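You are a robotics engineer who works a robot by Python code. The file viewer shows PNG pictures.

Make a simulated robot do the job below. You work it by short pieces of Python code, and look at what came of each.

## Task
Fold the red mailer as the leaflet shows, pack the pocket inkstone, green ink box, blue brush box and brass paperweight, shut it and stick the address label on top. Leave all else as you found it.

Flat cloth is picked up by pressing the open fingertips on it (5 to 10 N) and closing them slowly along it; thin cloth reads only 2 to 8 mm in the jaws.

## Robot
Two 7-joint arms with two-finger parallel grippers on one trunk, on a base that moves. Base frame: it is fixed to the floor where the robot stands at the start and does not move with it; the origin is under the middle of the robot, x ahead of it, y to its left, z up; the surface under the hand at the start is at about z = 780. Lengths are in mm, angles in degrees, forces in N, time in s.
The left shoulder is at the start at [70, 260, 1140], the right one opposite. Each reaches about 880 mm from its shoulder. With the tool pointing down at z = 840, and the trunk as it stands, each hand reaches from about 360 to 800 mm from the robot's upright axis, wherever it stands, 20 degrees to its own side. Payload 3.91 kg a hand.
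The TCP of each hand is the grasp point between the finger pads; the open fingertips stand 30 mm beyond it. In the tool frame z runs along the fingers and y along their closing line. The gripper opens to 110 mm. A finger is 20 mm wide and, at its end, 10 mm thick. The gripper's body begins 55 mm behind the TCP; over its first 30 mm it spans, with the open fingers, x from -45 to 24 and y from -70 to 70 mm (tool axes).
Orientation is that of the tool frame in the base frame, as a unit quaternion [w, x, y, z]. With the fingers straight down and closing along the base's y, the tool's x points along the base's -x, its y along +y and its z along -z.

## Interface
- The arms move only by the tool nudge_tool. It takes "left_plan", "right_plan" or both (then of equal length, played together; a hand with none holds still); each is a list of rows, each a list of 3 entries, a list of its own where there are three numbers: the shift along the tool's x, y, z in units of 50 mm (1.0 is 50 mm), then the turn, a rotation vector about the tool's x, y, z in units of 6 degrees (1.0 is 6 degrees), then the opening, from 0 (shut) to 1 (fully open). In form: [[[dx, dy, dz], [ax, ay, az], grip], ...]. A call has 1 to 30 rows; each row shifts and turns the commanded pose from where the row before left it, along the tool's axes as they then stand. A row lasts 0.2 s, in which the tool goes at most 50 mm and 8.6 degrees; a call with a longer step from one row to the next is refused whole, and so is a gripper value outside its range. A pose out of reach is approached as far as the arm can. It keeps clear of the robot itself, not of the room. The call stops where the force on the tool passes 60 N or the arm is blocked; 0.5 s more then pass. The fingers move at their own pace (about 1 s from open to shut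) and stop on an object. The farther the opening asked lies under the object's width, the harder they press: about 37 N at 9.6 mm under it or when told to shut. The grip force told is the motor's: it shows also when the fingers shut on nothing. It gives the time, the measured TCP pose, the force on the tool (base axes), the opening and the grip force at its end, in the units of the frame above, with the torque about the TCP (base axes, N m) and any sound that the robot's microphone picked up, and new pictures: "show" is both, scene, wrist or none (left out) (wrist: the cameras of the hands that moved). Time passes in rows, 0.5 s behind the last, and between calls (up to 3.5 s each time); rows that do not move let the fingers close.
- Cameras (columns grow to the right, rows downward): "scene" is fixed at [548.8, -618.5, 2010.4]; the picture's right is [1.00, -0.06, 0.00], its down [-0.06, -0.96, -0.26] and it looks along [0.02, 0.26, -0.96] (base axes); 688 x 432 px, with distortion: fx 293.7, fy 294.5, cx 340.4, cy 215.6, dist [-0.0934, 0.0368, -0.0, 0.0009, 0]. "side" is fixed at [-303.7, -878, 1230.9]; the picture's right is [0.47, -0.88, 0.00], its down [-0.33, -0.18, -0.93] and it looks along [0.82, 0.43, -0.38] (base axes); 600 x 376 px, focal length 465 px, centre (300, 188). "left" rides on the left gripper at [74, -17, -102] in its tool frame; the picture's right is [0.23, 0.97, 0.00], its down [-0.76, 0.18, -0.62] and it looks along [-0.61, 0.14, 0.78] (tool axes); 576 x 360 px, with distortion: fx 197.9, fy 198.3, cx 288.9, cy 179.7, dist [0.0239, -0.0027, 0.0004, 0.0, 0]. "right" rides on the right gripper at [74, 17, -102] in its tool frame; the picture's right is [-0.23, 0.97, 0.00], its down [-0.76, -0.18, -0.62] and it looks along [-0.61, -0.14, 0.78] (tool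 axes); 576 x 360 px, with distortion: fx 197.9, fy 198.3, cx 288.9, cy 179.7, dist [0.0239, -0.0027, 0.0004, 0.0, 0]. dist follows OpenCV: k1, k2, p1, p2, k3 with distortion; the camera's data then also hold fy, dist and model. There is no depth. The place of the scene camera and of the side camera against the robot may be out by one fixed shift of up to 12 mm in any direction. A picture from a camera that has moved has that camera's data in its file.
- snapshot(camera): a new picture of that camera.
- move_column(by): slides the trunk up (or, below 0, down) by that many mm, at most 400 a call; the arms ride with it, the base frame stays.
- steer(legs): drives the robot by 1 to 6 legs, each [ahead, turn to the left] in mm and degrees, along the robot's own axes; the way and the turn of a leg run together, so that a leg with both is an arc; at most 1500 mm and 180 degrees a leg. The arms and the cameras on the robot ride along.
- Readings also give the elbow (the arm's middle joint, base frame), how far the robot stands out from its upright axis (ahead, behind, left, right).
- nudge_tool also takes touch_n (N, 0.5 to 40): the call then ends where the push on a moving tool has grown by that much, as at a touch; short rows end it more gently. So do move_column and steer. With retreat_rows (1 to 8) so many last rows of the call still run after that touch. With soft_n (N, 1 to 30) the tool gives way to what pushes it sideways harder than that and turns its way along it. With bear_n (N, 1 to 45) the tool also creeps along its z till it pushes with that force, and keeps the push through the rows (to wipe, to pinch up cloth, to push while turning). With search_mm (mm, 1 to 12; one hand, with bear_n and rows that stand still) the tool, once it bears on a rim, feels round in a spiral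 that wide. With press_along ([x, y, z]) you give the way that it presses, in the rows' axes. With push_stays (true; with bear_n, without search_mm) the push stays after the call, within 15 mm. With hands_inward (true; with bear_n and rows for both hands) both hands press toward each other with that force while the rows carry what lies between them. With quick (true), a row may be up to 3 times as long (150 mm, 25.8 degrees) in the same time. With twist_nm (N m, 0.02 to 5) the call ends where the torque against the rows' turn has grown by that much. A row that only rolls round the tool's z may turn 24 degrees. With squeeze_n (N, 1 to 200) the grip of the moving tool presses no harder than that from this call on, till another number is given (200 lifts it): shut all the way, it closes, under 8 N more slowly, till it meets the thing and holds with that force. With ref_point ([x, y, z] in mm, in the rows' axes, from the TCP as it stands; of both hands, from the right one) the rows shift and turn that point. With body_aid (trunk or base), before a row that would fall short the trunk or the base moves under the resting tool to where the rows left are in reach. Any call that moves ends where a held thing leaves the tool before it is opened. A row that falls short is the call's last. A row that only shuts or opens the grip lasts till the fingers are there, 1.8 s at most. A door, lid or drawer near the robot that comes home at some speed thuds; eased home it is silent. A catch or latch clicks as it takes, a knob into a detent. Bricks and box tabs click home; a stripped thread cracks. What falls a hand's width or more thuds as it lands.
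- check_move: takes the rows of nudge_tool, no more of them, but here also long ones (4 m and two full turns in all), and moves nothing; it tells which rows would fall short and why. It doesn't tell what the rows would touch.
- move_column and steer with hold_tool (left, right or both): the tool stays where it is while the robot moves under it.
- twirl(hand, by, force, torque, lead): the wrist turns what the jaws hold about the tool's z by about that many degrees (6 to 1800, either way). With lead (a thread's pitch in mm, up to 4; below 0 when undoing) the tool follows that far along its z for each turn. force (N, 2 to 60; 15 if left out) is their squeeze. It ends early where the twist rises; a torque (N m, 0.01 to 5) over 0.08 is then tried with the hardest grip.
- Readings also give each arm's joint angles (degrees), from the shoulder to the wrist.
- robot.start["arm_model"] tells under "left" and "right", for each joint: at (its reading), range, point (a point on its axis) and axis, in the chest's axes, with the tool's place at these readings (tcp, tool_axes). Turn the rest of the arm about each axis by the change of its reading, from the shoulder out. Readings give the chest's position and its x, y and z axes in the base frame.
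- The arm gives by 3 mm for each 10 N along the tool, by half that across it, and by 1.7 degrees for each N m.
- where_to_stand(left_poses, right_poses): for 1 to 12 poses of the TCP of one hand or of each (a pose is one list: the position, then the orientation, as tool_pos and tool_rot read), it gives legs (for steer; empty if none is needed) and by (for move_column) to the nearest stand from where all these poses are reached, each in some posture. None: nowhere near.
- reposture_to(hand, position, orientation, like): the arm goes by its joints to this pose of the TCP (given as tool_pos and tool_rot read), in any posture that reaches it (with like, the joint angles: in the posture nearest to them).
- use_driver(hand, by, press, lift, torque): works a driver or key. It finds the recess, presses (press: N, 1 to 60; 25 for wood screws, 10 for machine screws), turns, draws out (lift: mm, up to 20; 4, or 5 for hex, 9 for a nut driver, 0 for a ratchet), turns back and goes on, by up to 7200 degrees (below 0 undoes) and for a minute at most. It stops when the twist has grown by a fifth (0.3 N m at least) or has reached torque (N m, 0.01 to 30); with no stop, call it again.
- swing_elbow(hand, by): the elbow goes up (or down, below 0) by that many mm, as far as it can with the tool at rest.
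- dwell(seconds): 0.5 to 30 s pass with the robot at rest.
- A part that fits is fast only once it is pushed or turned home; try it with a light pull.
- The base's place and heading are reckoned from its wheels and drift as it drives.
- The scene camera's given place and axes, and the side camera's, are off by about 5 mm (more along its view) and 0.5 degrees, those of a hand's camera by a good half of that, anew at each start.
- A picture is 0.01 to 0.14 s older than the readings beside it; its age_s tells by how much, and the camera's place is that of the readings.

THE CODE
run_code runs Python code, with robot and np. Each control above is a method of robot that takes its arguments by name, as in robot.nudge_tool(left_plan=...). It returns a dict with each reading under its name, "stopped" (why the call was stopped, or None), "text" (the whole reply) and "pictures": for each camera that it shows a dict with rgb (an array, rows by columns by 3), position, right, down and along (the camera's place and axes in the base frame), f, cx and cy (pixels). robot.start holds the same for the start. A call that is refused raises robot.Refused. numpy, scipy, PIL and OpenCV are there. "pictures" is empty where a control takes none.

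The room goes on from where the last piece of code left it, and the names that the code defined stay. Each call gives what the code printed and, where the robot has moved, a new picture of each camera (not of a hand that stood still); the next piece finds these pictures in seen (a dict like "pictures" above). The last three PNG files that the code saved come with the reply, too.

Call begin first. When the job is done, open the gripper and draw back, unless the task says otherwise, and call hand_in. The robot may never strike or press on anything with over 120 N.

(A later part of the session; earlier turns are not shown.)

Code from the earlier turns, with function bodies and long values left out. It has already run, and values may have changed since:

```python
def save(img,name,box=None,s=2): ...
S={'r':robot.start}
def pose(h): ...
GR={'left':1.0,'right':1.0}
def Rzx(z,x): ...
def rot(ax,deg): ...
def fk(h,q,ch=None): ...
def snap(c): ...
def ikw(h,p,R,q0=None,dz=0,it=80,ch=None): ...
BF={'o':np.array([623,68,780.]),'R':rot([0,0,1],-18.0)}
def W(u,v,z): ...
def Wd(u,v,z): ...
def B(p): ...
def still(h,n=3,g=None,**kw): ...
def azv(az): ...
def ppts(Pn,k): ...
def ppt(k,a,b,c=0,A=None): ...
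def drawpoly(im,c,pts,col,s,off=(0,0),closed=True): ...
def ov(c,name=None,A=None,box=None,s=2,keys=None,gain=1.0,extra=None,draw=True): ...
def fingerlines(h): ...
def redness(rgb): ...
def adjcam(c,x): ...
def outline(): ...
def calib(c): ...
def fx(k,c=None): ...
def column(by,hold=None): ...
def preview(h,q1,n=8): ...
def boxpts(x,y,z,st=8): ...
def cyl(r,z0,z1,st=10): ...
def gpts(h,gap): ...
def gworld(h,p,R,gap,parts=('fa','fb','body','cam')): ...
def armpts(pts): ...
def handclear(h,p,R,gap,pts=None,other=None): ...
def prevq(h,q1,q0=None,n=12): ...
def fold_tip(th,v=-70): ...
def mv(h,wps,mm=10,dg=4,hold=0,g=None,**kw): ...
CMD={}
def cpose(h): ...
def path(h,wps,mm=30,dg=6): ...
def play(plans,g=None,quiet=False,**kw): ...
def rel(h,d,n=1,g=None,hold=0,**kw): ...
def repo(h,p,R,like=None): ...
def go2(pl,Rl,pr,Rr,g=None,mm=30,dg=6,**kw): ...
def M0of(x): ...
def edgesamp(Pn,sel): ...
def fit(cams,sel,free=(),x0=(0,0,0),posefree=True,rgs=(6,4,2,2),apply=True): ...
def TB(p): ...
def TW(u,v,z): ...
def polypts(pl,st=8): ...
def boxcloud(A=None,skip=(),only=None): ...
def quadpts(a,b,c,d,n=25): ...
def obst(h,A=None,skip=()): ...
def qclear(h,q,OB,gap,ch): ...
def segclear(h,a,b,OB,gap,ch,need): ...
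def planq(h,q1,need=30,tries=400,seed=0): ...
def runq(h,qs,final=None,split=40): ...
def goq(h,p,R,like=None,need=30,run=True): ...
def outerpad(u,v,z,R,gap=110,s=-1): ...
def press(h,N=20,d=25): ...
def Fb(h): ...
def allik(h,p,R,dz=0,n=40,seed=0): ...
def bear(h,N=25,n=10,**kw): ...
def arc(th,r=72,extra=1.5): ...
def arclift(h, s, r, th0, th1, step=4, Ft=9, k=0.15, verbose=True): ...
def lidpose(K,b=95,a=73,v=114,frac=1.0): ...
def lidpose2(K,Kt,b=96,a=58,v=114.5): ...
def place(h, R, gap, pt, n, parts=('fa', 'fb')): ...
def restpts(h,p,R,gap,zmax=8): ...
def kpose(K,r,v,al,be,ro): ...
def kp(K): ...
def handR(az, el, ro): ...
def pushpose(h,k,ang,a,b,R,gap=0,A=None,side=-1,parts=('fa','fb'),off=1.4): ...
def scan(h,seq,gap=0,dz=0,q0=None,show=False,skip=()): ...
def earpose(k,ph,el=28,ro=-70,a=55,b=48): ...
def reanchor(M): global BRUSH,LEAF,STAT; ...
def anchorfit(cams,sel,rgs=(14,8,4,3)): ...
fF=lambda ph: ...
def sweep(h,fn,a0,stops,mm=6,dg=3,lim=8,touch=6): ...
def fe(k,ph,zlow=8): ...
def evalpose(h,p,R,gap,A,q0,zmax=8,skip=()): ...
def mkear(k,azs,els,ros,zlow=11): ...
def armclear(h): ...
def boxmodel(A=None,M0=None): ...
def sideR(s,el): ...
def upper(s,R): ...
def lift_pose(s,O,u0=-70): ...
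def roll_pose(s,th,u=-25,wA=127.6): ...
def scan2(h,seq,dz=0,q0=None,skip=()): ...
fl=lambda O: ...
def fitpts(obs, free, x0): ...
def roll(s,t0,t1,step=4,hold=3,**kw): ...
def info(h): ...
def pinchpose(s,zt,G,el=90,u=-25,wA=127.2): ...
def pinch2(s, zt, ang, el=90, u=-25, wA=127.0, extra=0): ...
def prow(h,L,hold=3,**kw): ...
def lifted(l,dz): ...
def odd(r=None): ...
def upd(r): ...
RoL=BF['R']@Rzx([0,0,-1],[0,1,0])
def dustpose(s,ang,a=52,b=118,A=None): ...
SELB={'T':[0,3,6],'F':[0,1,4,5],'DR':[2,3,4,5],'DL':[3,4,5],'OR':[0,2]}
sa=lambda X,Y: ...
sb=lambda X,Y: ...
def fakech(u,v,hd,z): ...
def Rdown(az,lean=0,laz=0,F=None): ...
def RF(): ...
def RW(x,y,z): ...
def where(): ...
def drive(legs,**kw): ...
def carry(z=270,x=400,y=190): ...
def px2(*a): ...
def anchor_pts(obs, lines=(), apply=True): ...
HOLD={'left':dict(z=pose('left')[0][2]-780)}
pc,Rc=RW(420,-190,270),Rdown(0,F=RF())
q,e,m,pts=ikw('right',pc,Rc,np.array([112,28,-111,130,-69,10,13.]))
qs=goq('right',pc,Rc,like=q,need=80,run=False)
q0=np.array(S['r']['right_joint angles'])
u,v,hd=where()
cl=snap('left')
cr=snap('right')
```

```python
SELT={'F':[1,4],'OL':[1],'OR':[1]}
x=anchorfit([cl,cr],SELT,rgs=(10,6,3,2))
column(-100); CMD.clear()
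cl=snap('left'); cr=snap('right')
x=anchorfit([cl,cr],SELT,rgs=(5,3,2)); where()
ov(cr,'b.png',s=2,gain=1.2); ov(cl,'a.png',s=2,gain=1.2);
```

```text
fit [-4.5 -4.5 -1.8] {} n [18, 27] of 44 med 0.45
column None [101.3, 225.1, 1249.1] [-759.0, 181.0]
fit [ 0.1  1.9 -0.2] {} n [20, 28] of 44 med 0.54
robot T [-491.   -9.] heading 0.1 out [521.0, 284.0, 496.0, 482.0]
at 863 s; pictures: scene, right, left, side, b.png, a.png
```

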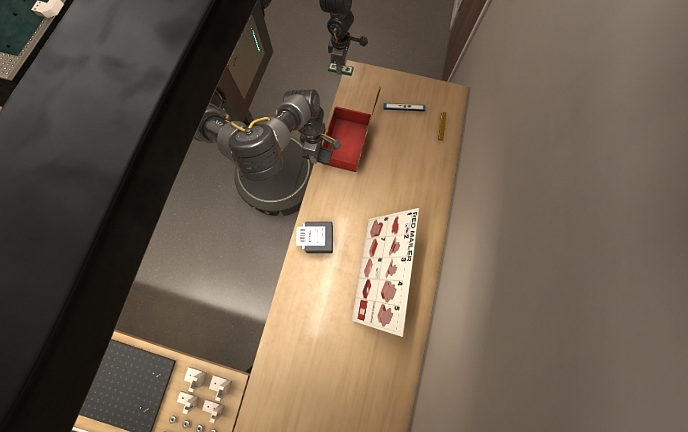

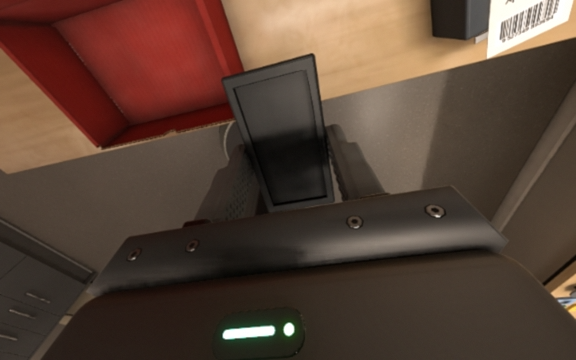

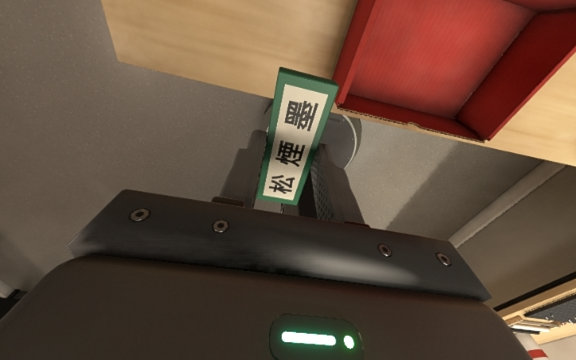

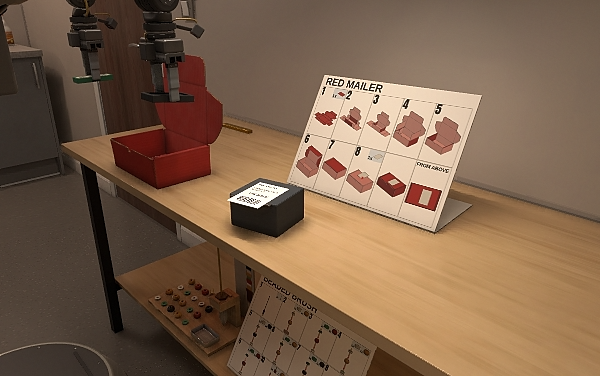

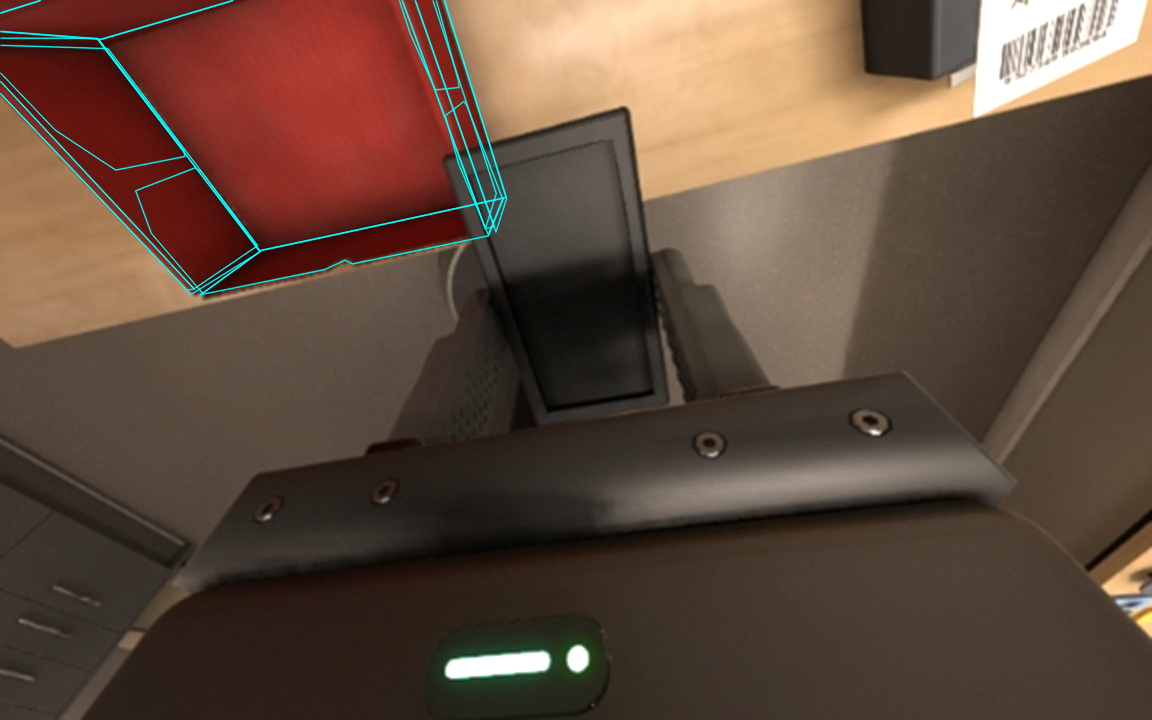

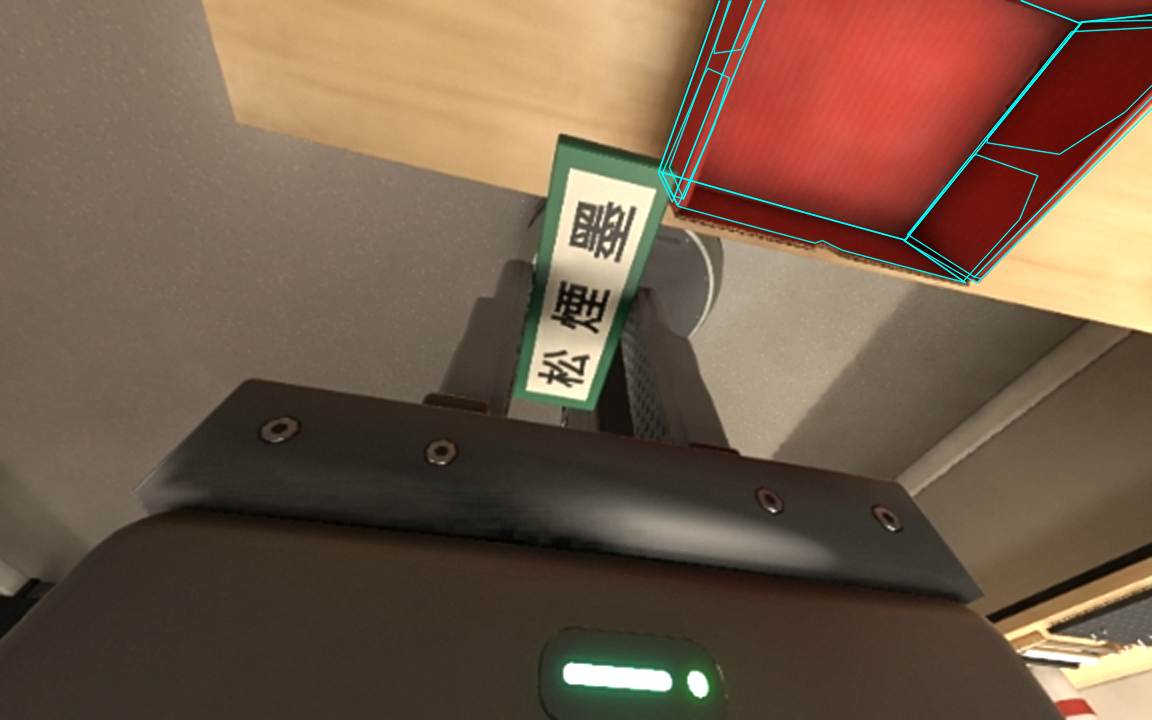

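```python
def itempose(h,u,v,z,az):
    Ro=BF['R']@rot([0,0,1],az); R=Ro@HOLD[h]['Ro'].T
    return W(u,v,z)-R@HOLD[h]['off'],R
mv('left',[(W(-90,240,270),RoL if False else None)],mm=25)
p,R=itempose('right',6,-54,2.8,-90); print(B(p))
print(scan('right',[((p+[0,0,z],R),{}) for z in (200,100,0)],gap=66,q0=np.array(S['r']['right_joint angles']),show=True))
mv('right',[(p+Wd(-60,-50,210),R)],mm=20,dg=6,hold=1)
mv('right',[(p+Wd(0,0,130),R)],mm=20,hold=3)
cr=snap('right'); ov(cr,'b.png',s=2,gain=1.2);
```

```text
l tip [-90.3 241.7 239.7] err [-0.2  1.6 -0.3] 0.1 F [-0.   0.3 -0.2] Fo [-0.2 -1.3 -1.7] gap 35.4 
[  4.04161556 -48.51792347  37.1       ]
{} [  4. -49. 237.] [ 115.   -3. -122.   98.  -62.   22.   98.] [  0.  20.  30. 285. 173.]
{} [  4. -49. 137.] [ 101.   -4. -123.   92.  -64.   10.   95.] [  0.  19.  25. 185. 156.]
{} [  4. -49.  37.] [  86.   -5. -123.   80.  -65.    0.   87.] [  0.  18.  19.  85. 157.]
{'err': 0, 'marg': 18, 'clear': 19, 'zmin': 85, 'other': 156, 'q0': [121, 27, -120, 129, -62, 13, 8]}
r tip [ -58.4 -102.5  216.7] err [-2.6  0.1 -0.7] 0.1 F [-0.5  0.1 -1.2] Fo [-0.4  0.1 -0.4] gap 55.5 
r tip [  2.6 -54.2 136.5] err [-1.6 -1.5 -0.9] 0.2 F [ 0.1 -0.1 -2.3] Fo [ 0.5  0.3 -1.4] gap 55.5
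at 870 s; pictures: scene, right, left, side, b.png
```

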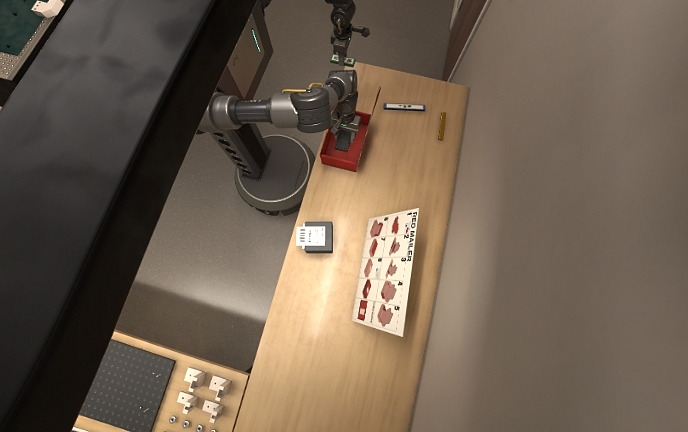

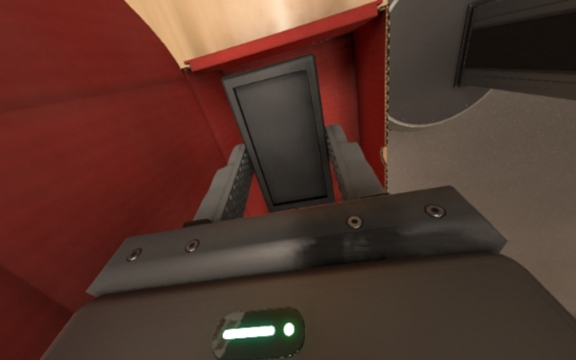

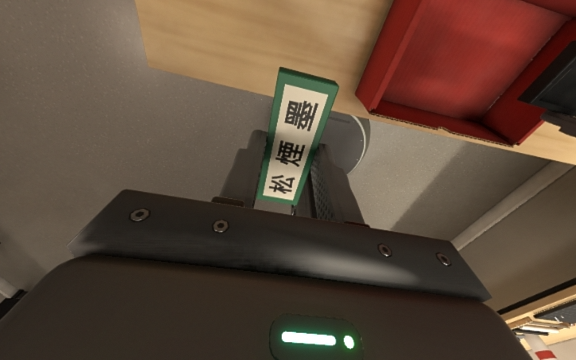

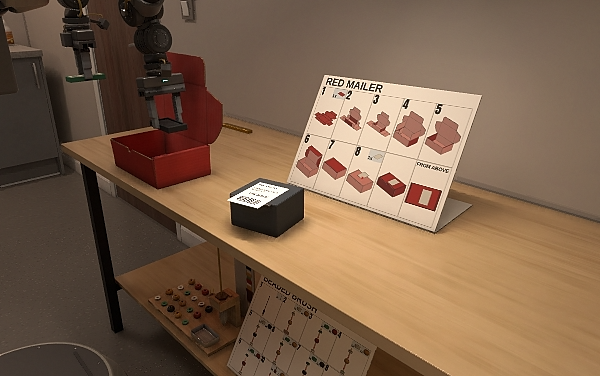

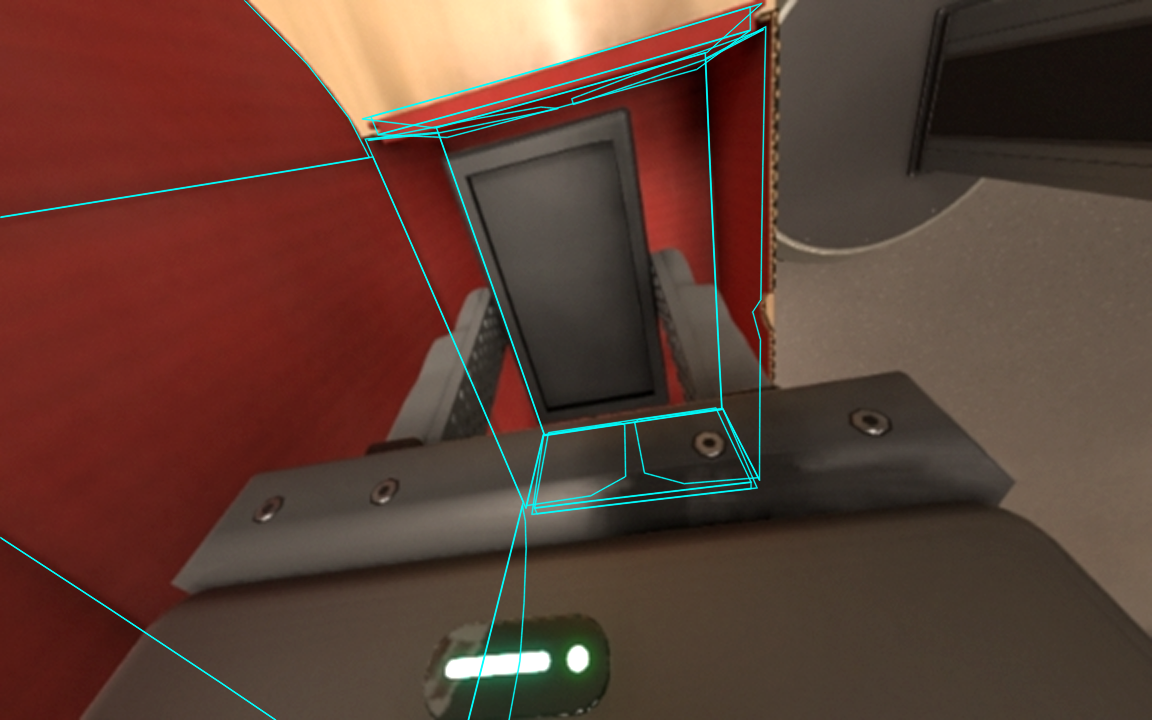

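```python
M=np.eye(4); M[:3,3]=Wd(-5,0,0); reanchor(M)
p,R=itempose('right',5,-54,2.8,-90)
mv('right',[(p+Wd(0,0,100),R),(p+Wd(0,0,12),R)],mm=12,hold=2,touch_n=6)
if not S['r']['stopped']:
    mv('right',[(p+Wd(0,0,-3),R)],mm=2,hold=2,touch_n=3)
info('right'); print(S['r']['right_mean force'])
cr=snap('right'); ov(cr,'b.png',s=2,gain=1.3,draw=False);
```

```text
r tip [  2.1 -50.9  20. ] err [-1.1  1.8  0.6] 0.2 F [-0.5  0.2 -1.6] Fo [-0.3 -0.6 -0.5] gap 55.5 
STOP stopped in row 9 (right hand): the force on the tool changed by as much as was asked; the commanded pose now l
r tip [  2.6 -53.3   6.9] err [-0.6 -0.7  2.5] 0.1 F [-0.5 -0.4 -1.7] Fo [-0.8  0.4 -0.2] gap 55.5 
r tip [  2.6 -53.3   6.9] F [-0.5 -0.4 -1.7] Fo [-0.8  0.4 -0.2] gap 55.5 grip 22.2  stopped in row 9 (right hand): the force on the tool changed by as much as was asked; the commanded pose now lies on the row's line, as far along as the tool got
Traceback (most recent call last):
  File "code133", line 6, in <module>
    info('right'); print(S['r']['right_mean force'])
                         ~~~~~~^^^^^^^^^^^^^^^^^^^^
KeyError: 'right_mean force'
at 878 s; pictures: scene, right, side
```

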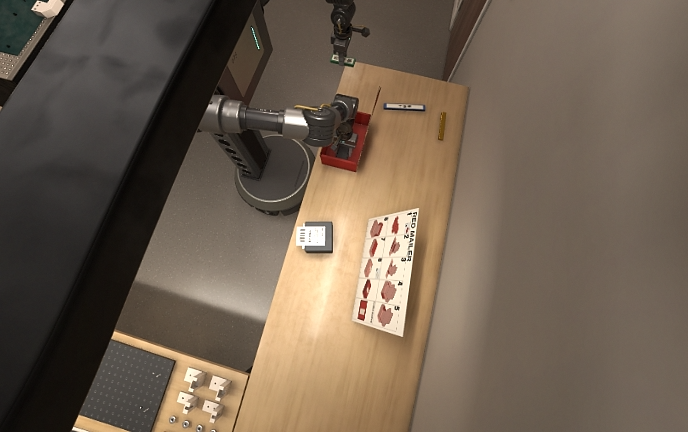

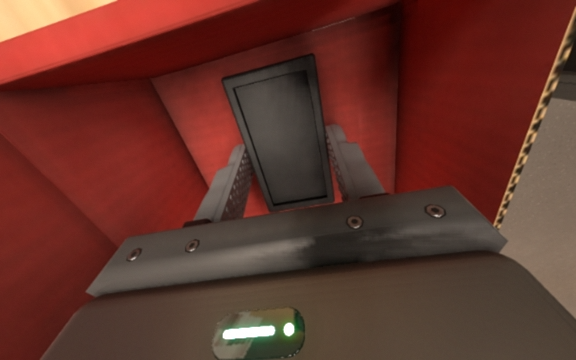

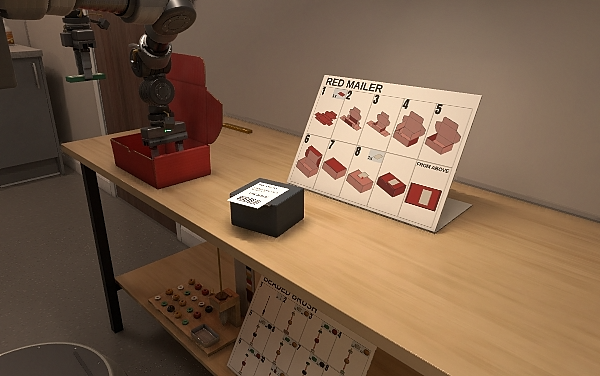

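```python
def settle(h,F=0.5,n=4):
    for k in range(n):
        still(h,3); fz=S['r'][h+'_mean force'][2]; print('  fz',fz,round(B(pose(h)[0])[2],1))
        if fz>F: break
        upd(robot.nudge_tool(**{h+'_plan':[[list(map(float,pose(h)[1].T@np.array([0,0,-1.2])/50)),[0,0,0],float(GR[h])]]}))
    CMD.pop(h,None)
settle('right')
still('right',6,g=68/110,squeeze_n=200); info('right')
CMD.pop('right',None)
rel('right',(0,0,35),n=4,hold=1)
RoL=BF['R']@Rzx([0,0,-1],[0,1,0]); RoR=BF['R']@Rzx([0,0,-1],[0,-1,0]); Rv=BF['R']@Rzx([0,0,-1],[1,0,0])
mv('right',[(W(-20,-54,72),RoR)],mm=10,hold=2,g=0.15)
mv('right',[(W(-48,-54,72),RoR)],mm=10,hold=3,g=0)
cr=snap('right'); ov(cr,'b.png',s=2,gain=1.3,keys=['base','F','OR','K']);
```

```text
fz -2.36 36.7
  fz 0.19 36.8
  fz 3.11 36.8
r tip [  1.4 -52.3   8.4] F [0.1 0.  0.7] Fo [ 0.4 -0.6 -1.1] gap 67.7 grip 0.0  
r tip [-20.3 -54.4  38.6] err [-0.2 -0.4 -3.4] 0.2 F [1.1 0.1 0.6] Fo [-0.3  0.3 -0.6] gap 16.4 
r tip [-47.2 -54.9  37.9] err [ 0.9 -0.9 -4.1] 0.2 F [ 0.2 -0.5  0.4] Fo [-0.7 -1.  -0.6] gap 0.2
at 886 s; pictures: scene, right, side, b.png
```

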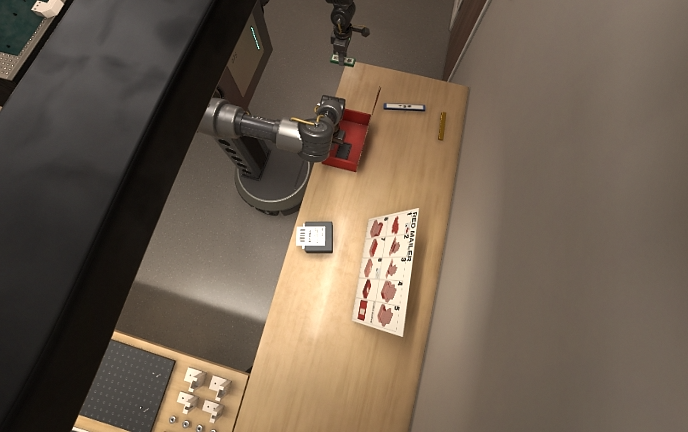

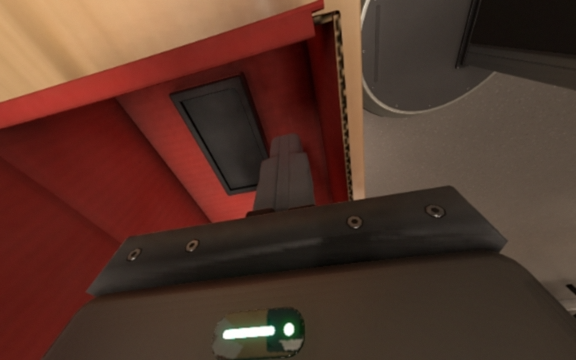

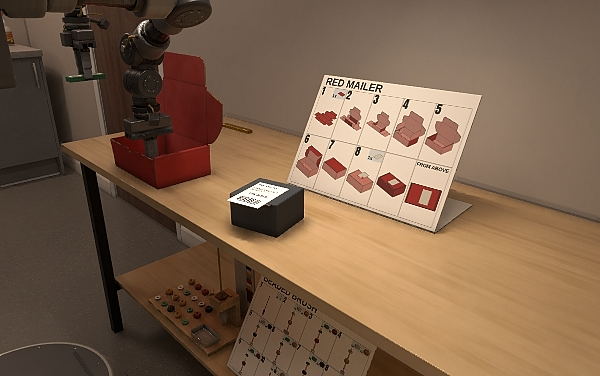

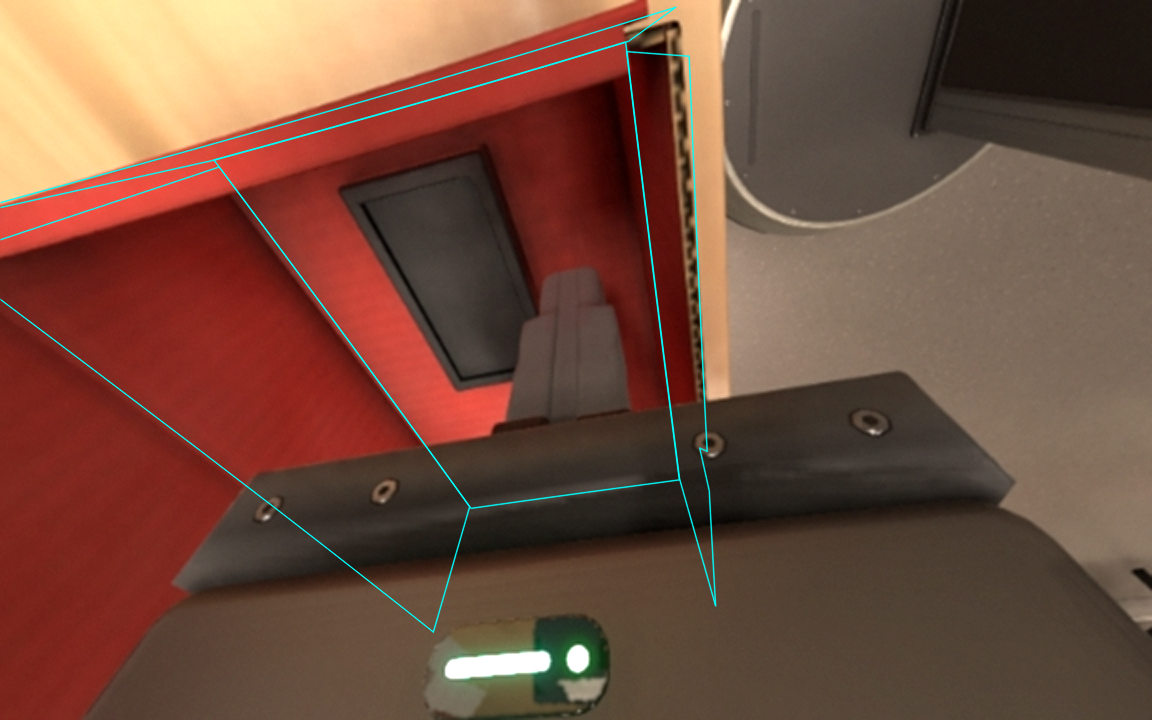

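```python
CMD.pop('right',None)
c0=fx('side')
mv('right',[(W(-45,-55,41),RoR)],mm=8,hold=2,touch_n=6)
mv('right',[(W(-15,-55,41),RoR)],mm=4,hold=2)
if np.linalg.norm(Fb('right'))<5: mv('right',[(W(7,-55,41),RoR)],mm=4,hold=2)
mv('right',[(W(-10,-55,41),RoR),(W(-20,-55,150),RoR)],mm=15,hold=2)
cr=snap('right'); ov(cr,'b.png',s=2,gain=1.3,keys=['base','F','OR','K']);
```

```text
r tip [-43.9 -52.8  12.4] err [0.9 2.1 1.4] 0.4 F [-0.2 -0.3  0.3] Fo [ 0.1  0.1 -0.7] gap 0.2 
r tip [-16.2 -53.7  12.6] err [-1.4  1.2  1.6] 0.4 F [-1.4 -0.1  0. ] Fo [ 0.1 -0.2  0.1] gap 0.2 
r tip [  7.6 -54.5  11.6] err [0.4 0.4 0.6] 0.4 F [-1.4  0.3 -0.6] Fo [-0.2 -0.8 -0.3] gap 0.2 
r tip [-19.6 -56.2 118. ] err [ 0.2 -1.2 -2. ] 0.4 F [-0.7  0.7  0.4] Fo [-1.1 -0.2 -0.7] gap 0.2
at 894 s; pictures: scene, right, side, b.png
```

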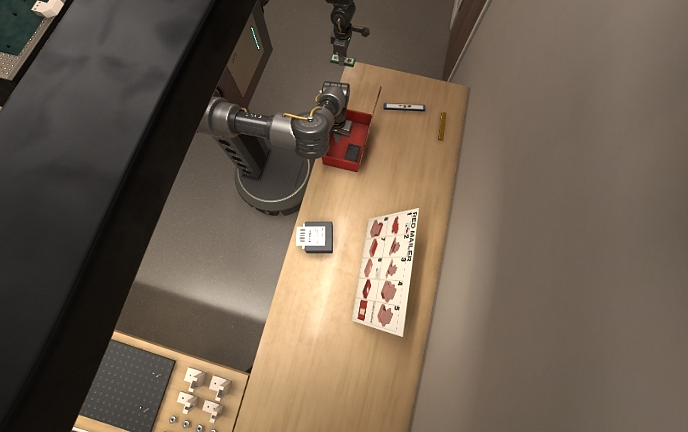

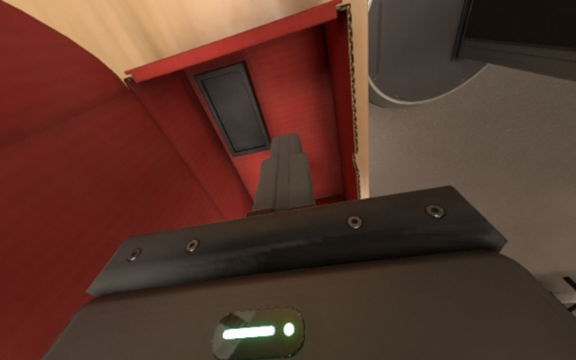

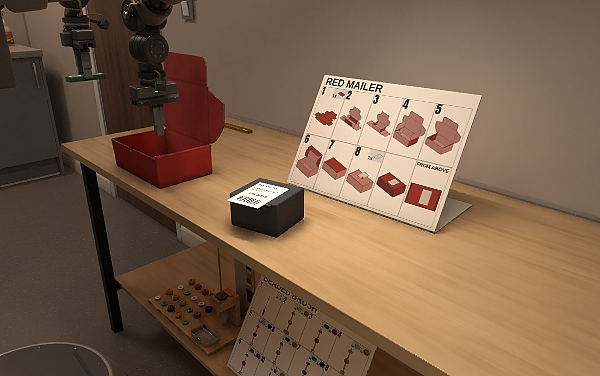

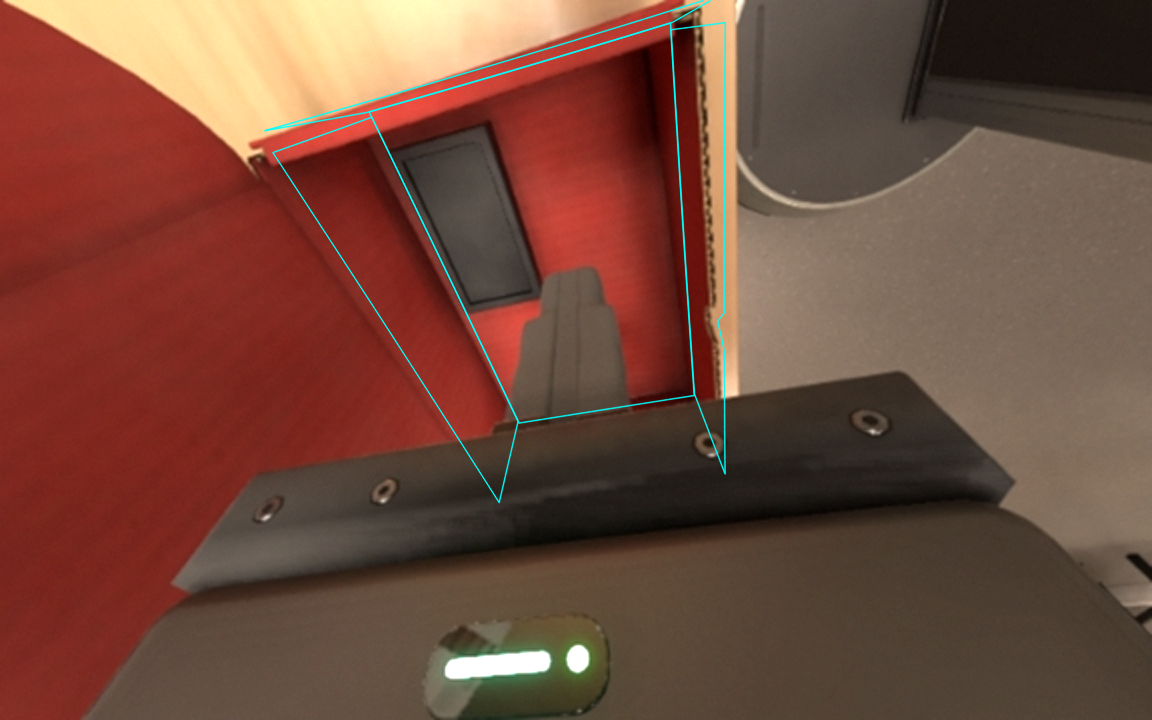

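```python
mv('right',[(W(-30,-90,230),RoR),(W(-30,-230,240),RoR)],mm=25,hold=1)
RoL=BF['R']@Rzx([0,0,-1],[0,1,0])
mv('left',[(W(-50,150,230),RoL),(W(0,60,190),RoL)],mm=20,dg=6,hold=3)
cl=snap('left'); cr=snap('right'); c1=fx('scene'); c2=fx('side')
x=fit([cl,cr],{'F':[1,4],'OL':[1],'OR':[0,2],'DL':[1,2,3],'DR':[1,2,3,4]},rgs=(8,5,3,2),apply=False)
x2=fit([c1,c2],SELB,rgs=(4,3,2),apply=False)
M=M0of(x); BF['o']=M[:3,3]-[0,0,0.9]; BF['R']=M[:3,:3]
ov(cl,'a.png',s=2,gain=1.3,keys=['base','F','OR','OL','K','D','DL']); ov(cr,'b.png',s=2,gain=1.3,keys=['base','F','OR','OL','K','D','DR']);
```

```text
r tip [ -30.1 -231.1  208.3] err [-0.3 -1.1 -1.7] 0.4 F [ 0.3 -1.3 -0.4] Fo [ 0.  -0.4 -0.9] gap 0.2 
l tip [ -0.3  61.6 158.2] err [-0.2  1.7 -1.8] 0.1 F [ 0.7 -0.1 -1.5] Fo [0.2 0.8 0.5] gap 35.4 
fit [5.9 2.4 2.1] {} n [35, 27] of 59 med 0.33
fit [ 2.8 -1.8  0.9] {} n [20, 57] of 91 med 0.41
at 902 s; pictures: scene, right, left, side, a.png, b.png
```

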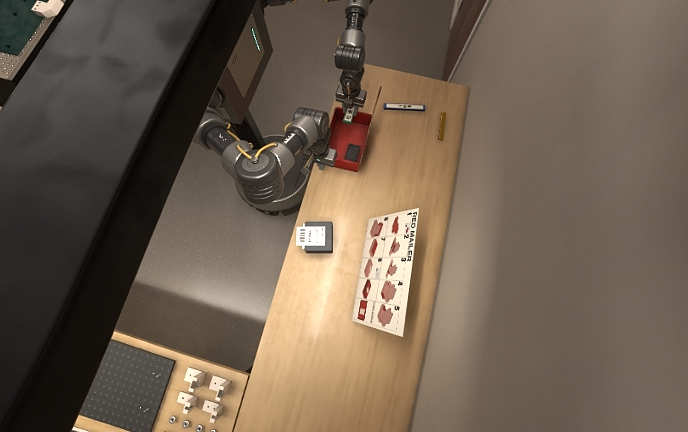

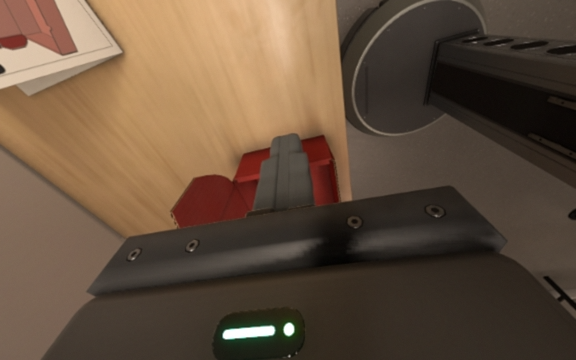

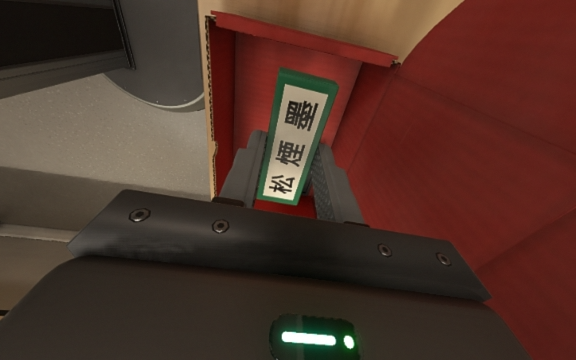

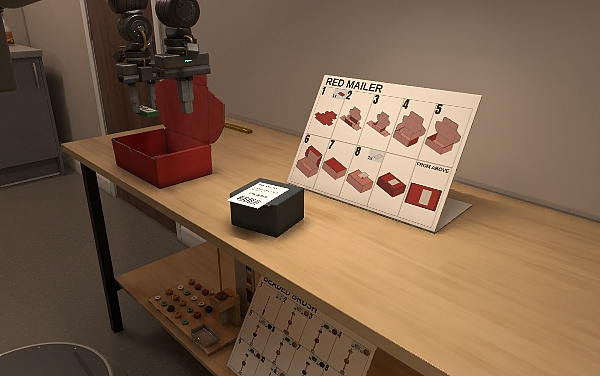

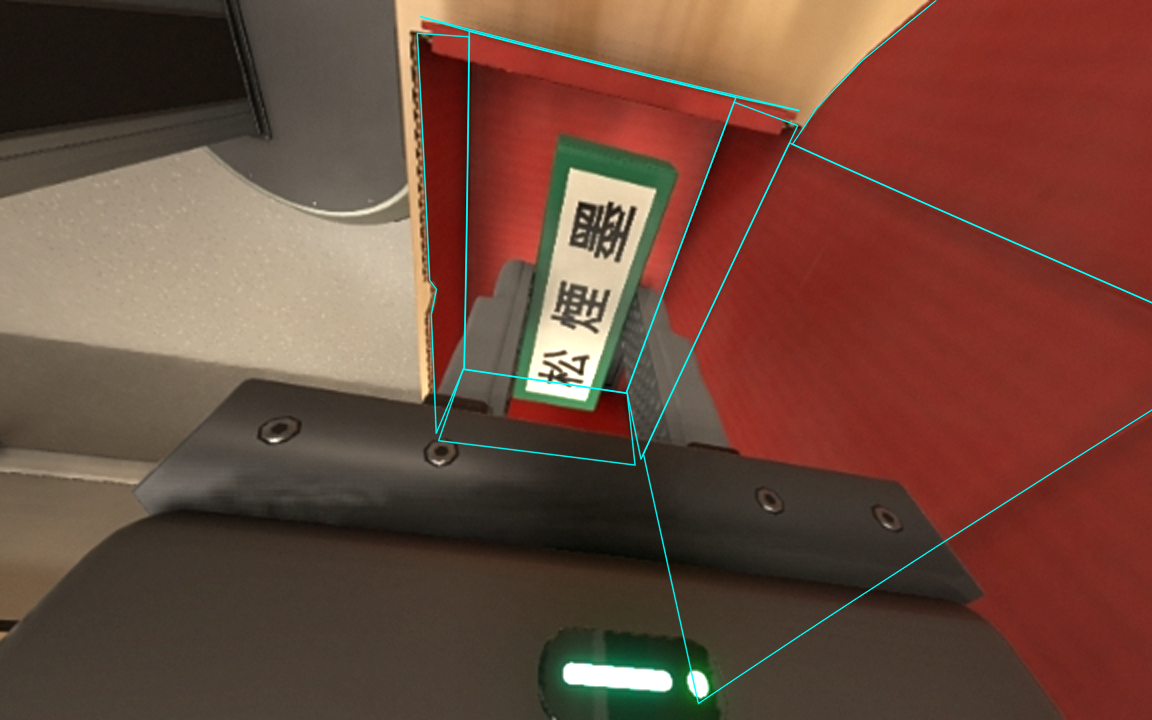

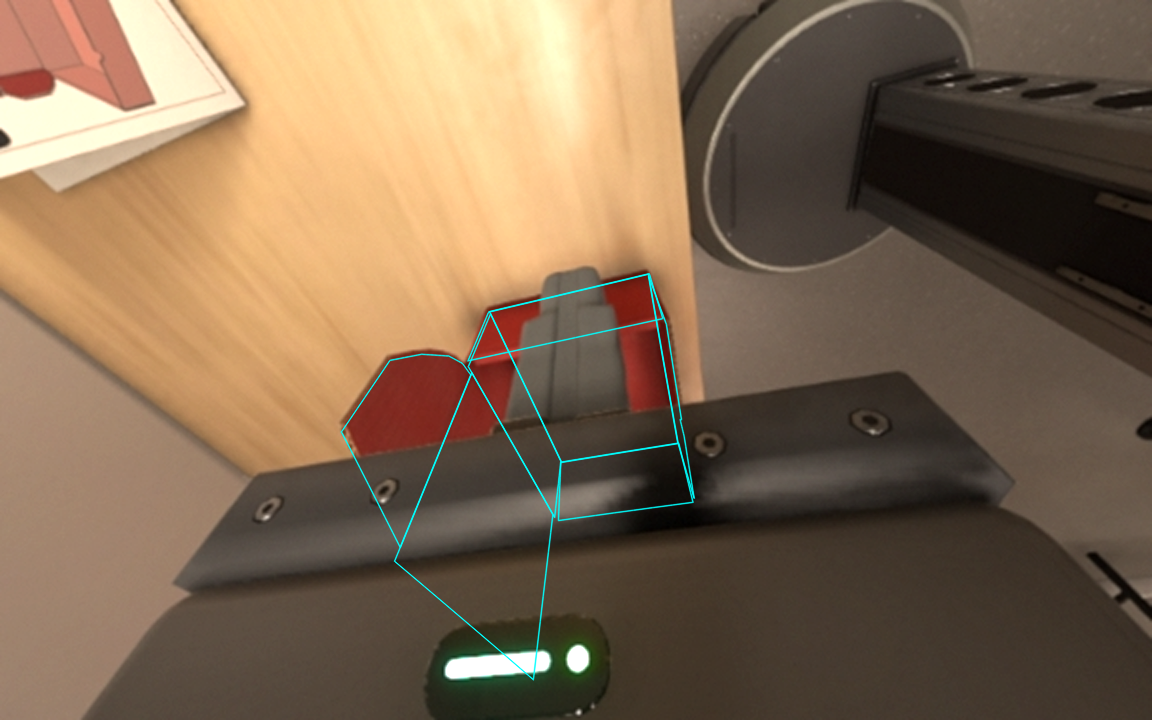

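```python
RoL=BF['R']@Rzx([0,0,-1],[0,1,0]); RoR=BF['R']@Rzx([0,0,-1],[0,-1,0])
mv('left',[(W(6,53,140),RoL),(W(6,53,50),RoL)],mm=12,hold=2,touch_n=6)
if not S['r']['stopped']: mv('left',[(W(6,53,36),RoL)],mm=2,hold=2,touch_n=2.5)
settle('left',F=0.3)
still('left',6,g=47/110,squeeze_n=200); info('left'); CMD.pop('left',None)
rel('left',(0,0,35),n=4,hold=2); CMD.pop('left',None)
mv('left',[(W(-10,53,74),RoL)],mm=10,hold=3,g=0)
mv('left',[(W(-34,53,74),RoL)],mm=10,hold=2)
cl=snap('left'); ov(cl,'a.png',s=2,gain=1.3,keys=['base','F','OR','OL','K']);
```

```text
l tip [ 6.6 53.3 19.4] err [ 0.5  0.2 -0.6] 0.3 F [-0.9 -0.6 -0.7] Fo [-0.7  0.4  0.3] gap 35.4 
STOP stopped in row 7 (left hand): the force on the tool changed by as much as was asked; the commanded pose now li
l tip [ 5.2 53.6 10.1] err [-0.9  0.5  4.1] 0.3 F [ 0.1  0.4 -0.1] Fo [-0.7  0.4  0. ] gap 35.4 
  fz -0.37 39.0
  fz 2.33 39.7
l tip [ 5.2 52.6  8.9] F [ 0.  -0.1 -0.3] Fo [ 0.1 -0.4  0.4] gap 47.2 grip 0.1  
l tip [-11.5  53.2  43.3] err [-1.5  0.2 -0.7] 0.1 F [-0.7 -0.4 -0.9] Fo [-0.3 -0.2 -0.4] gap 0.1 
l tip [-32.4  53.7  45.5] err [1.7 0.8 1.5] 0.1 F [0.3 0.2 0.3] Fo [ 0.2  0.2 -0.4] gap 0.1
at 917 s; pictures: scene, left, side, a.png
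```

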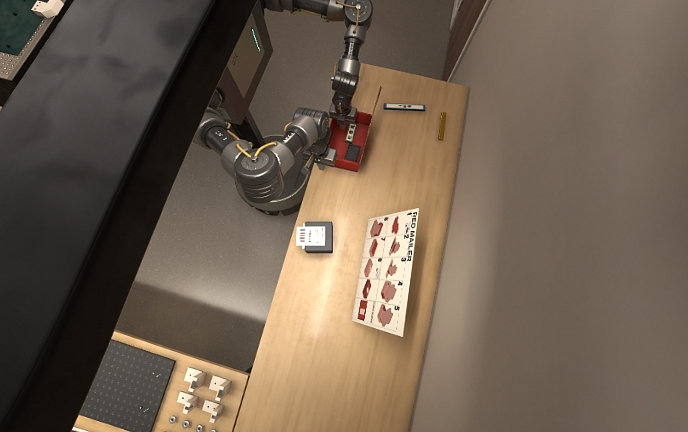

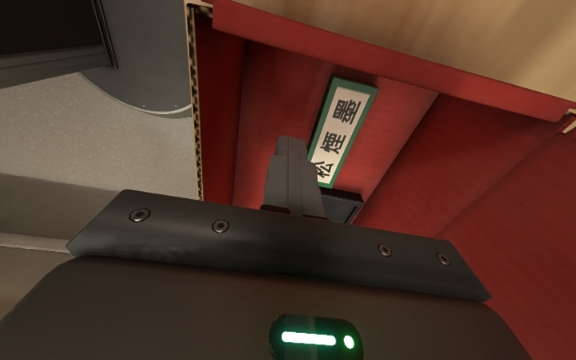

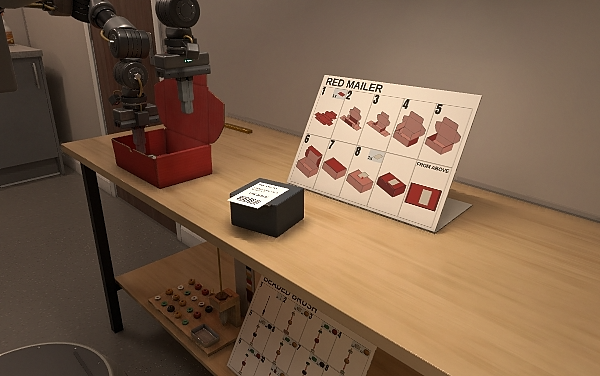

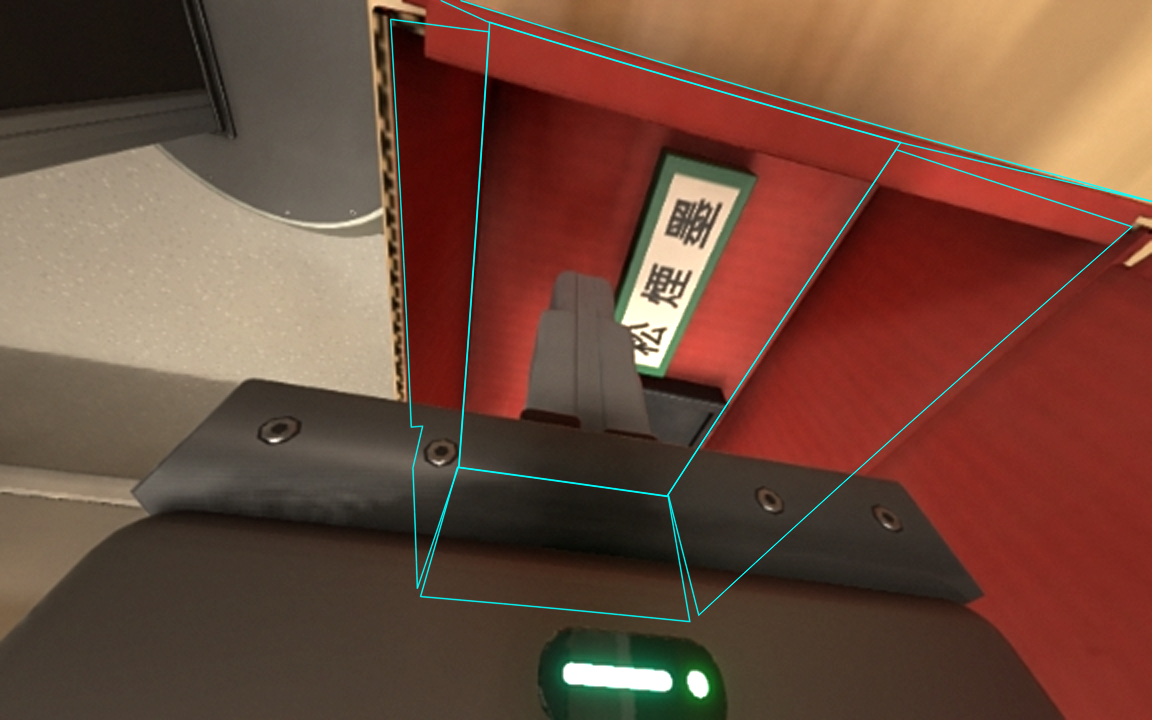

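```python
mv('left',[(W(-34,53,41),RoL)],mm=8,hold=2,touch_n=6)
mv('left',[(W(8,53,41),RoL)],mm=4,hold=2)
if np.linalg.norm(Fb('left'))<4:
    p,R=cpose('left'); play({'left':[(p,R)]*9},g={'left':list(np.linspace(0,34/110,8))+[34/110]},quiet=True); info('left')
mv('left',[(W(-8,53,41),RoL),(W(-20,60,170),RoL)],mm=15,hold=3,g=0.2)
cl=snap('left'); ov(cl,'a.png',s=2,gain=1.3,keys=['base','F','OR','OL','K'])
c1=fx('scene'); c2=fx('side'); save(c1['rgb'],'b.png',(370,85,470,155),10); save(c2['rgb'],'c.png',(190,105,290,155),10)
```

```text
l tip [-34.4  52.5  11.8] err [-0.3 -0.5  0.8] 0.1 F [-0.2 -0.2  0. ] Fo [-0.1  0.4 -0.3] gap 0.1 
l tip [ 7.2 53.3  9.1] err [-0.7  0.4 -1.9] 0.1 F [-0.6  0.1  0.3] Fo [-0.2  0.8  0.2] gap 0.1 
l tip [ 6.8 53.7  9.3] F [-1.6  1.3  0.5] Fo [0.2 0.7 0. ] gap 34.0 grip 0.1  
l tip [-20.6  60.6 138.1] err [-0.6  0.6 -1.9] 0.1 F [-0.2  0.3  0.1] Fo [-0.3 -0.4  0. ] gap 21.9
at 927 s; pictures: scene, left, side, a.png, b.png, c.png
```

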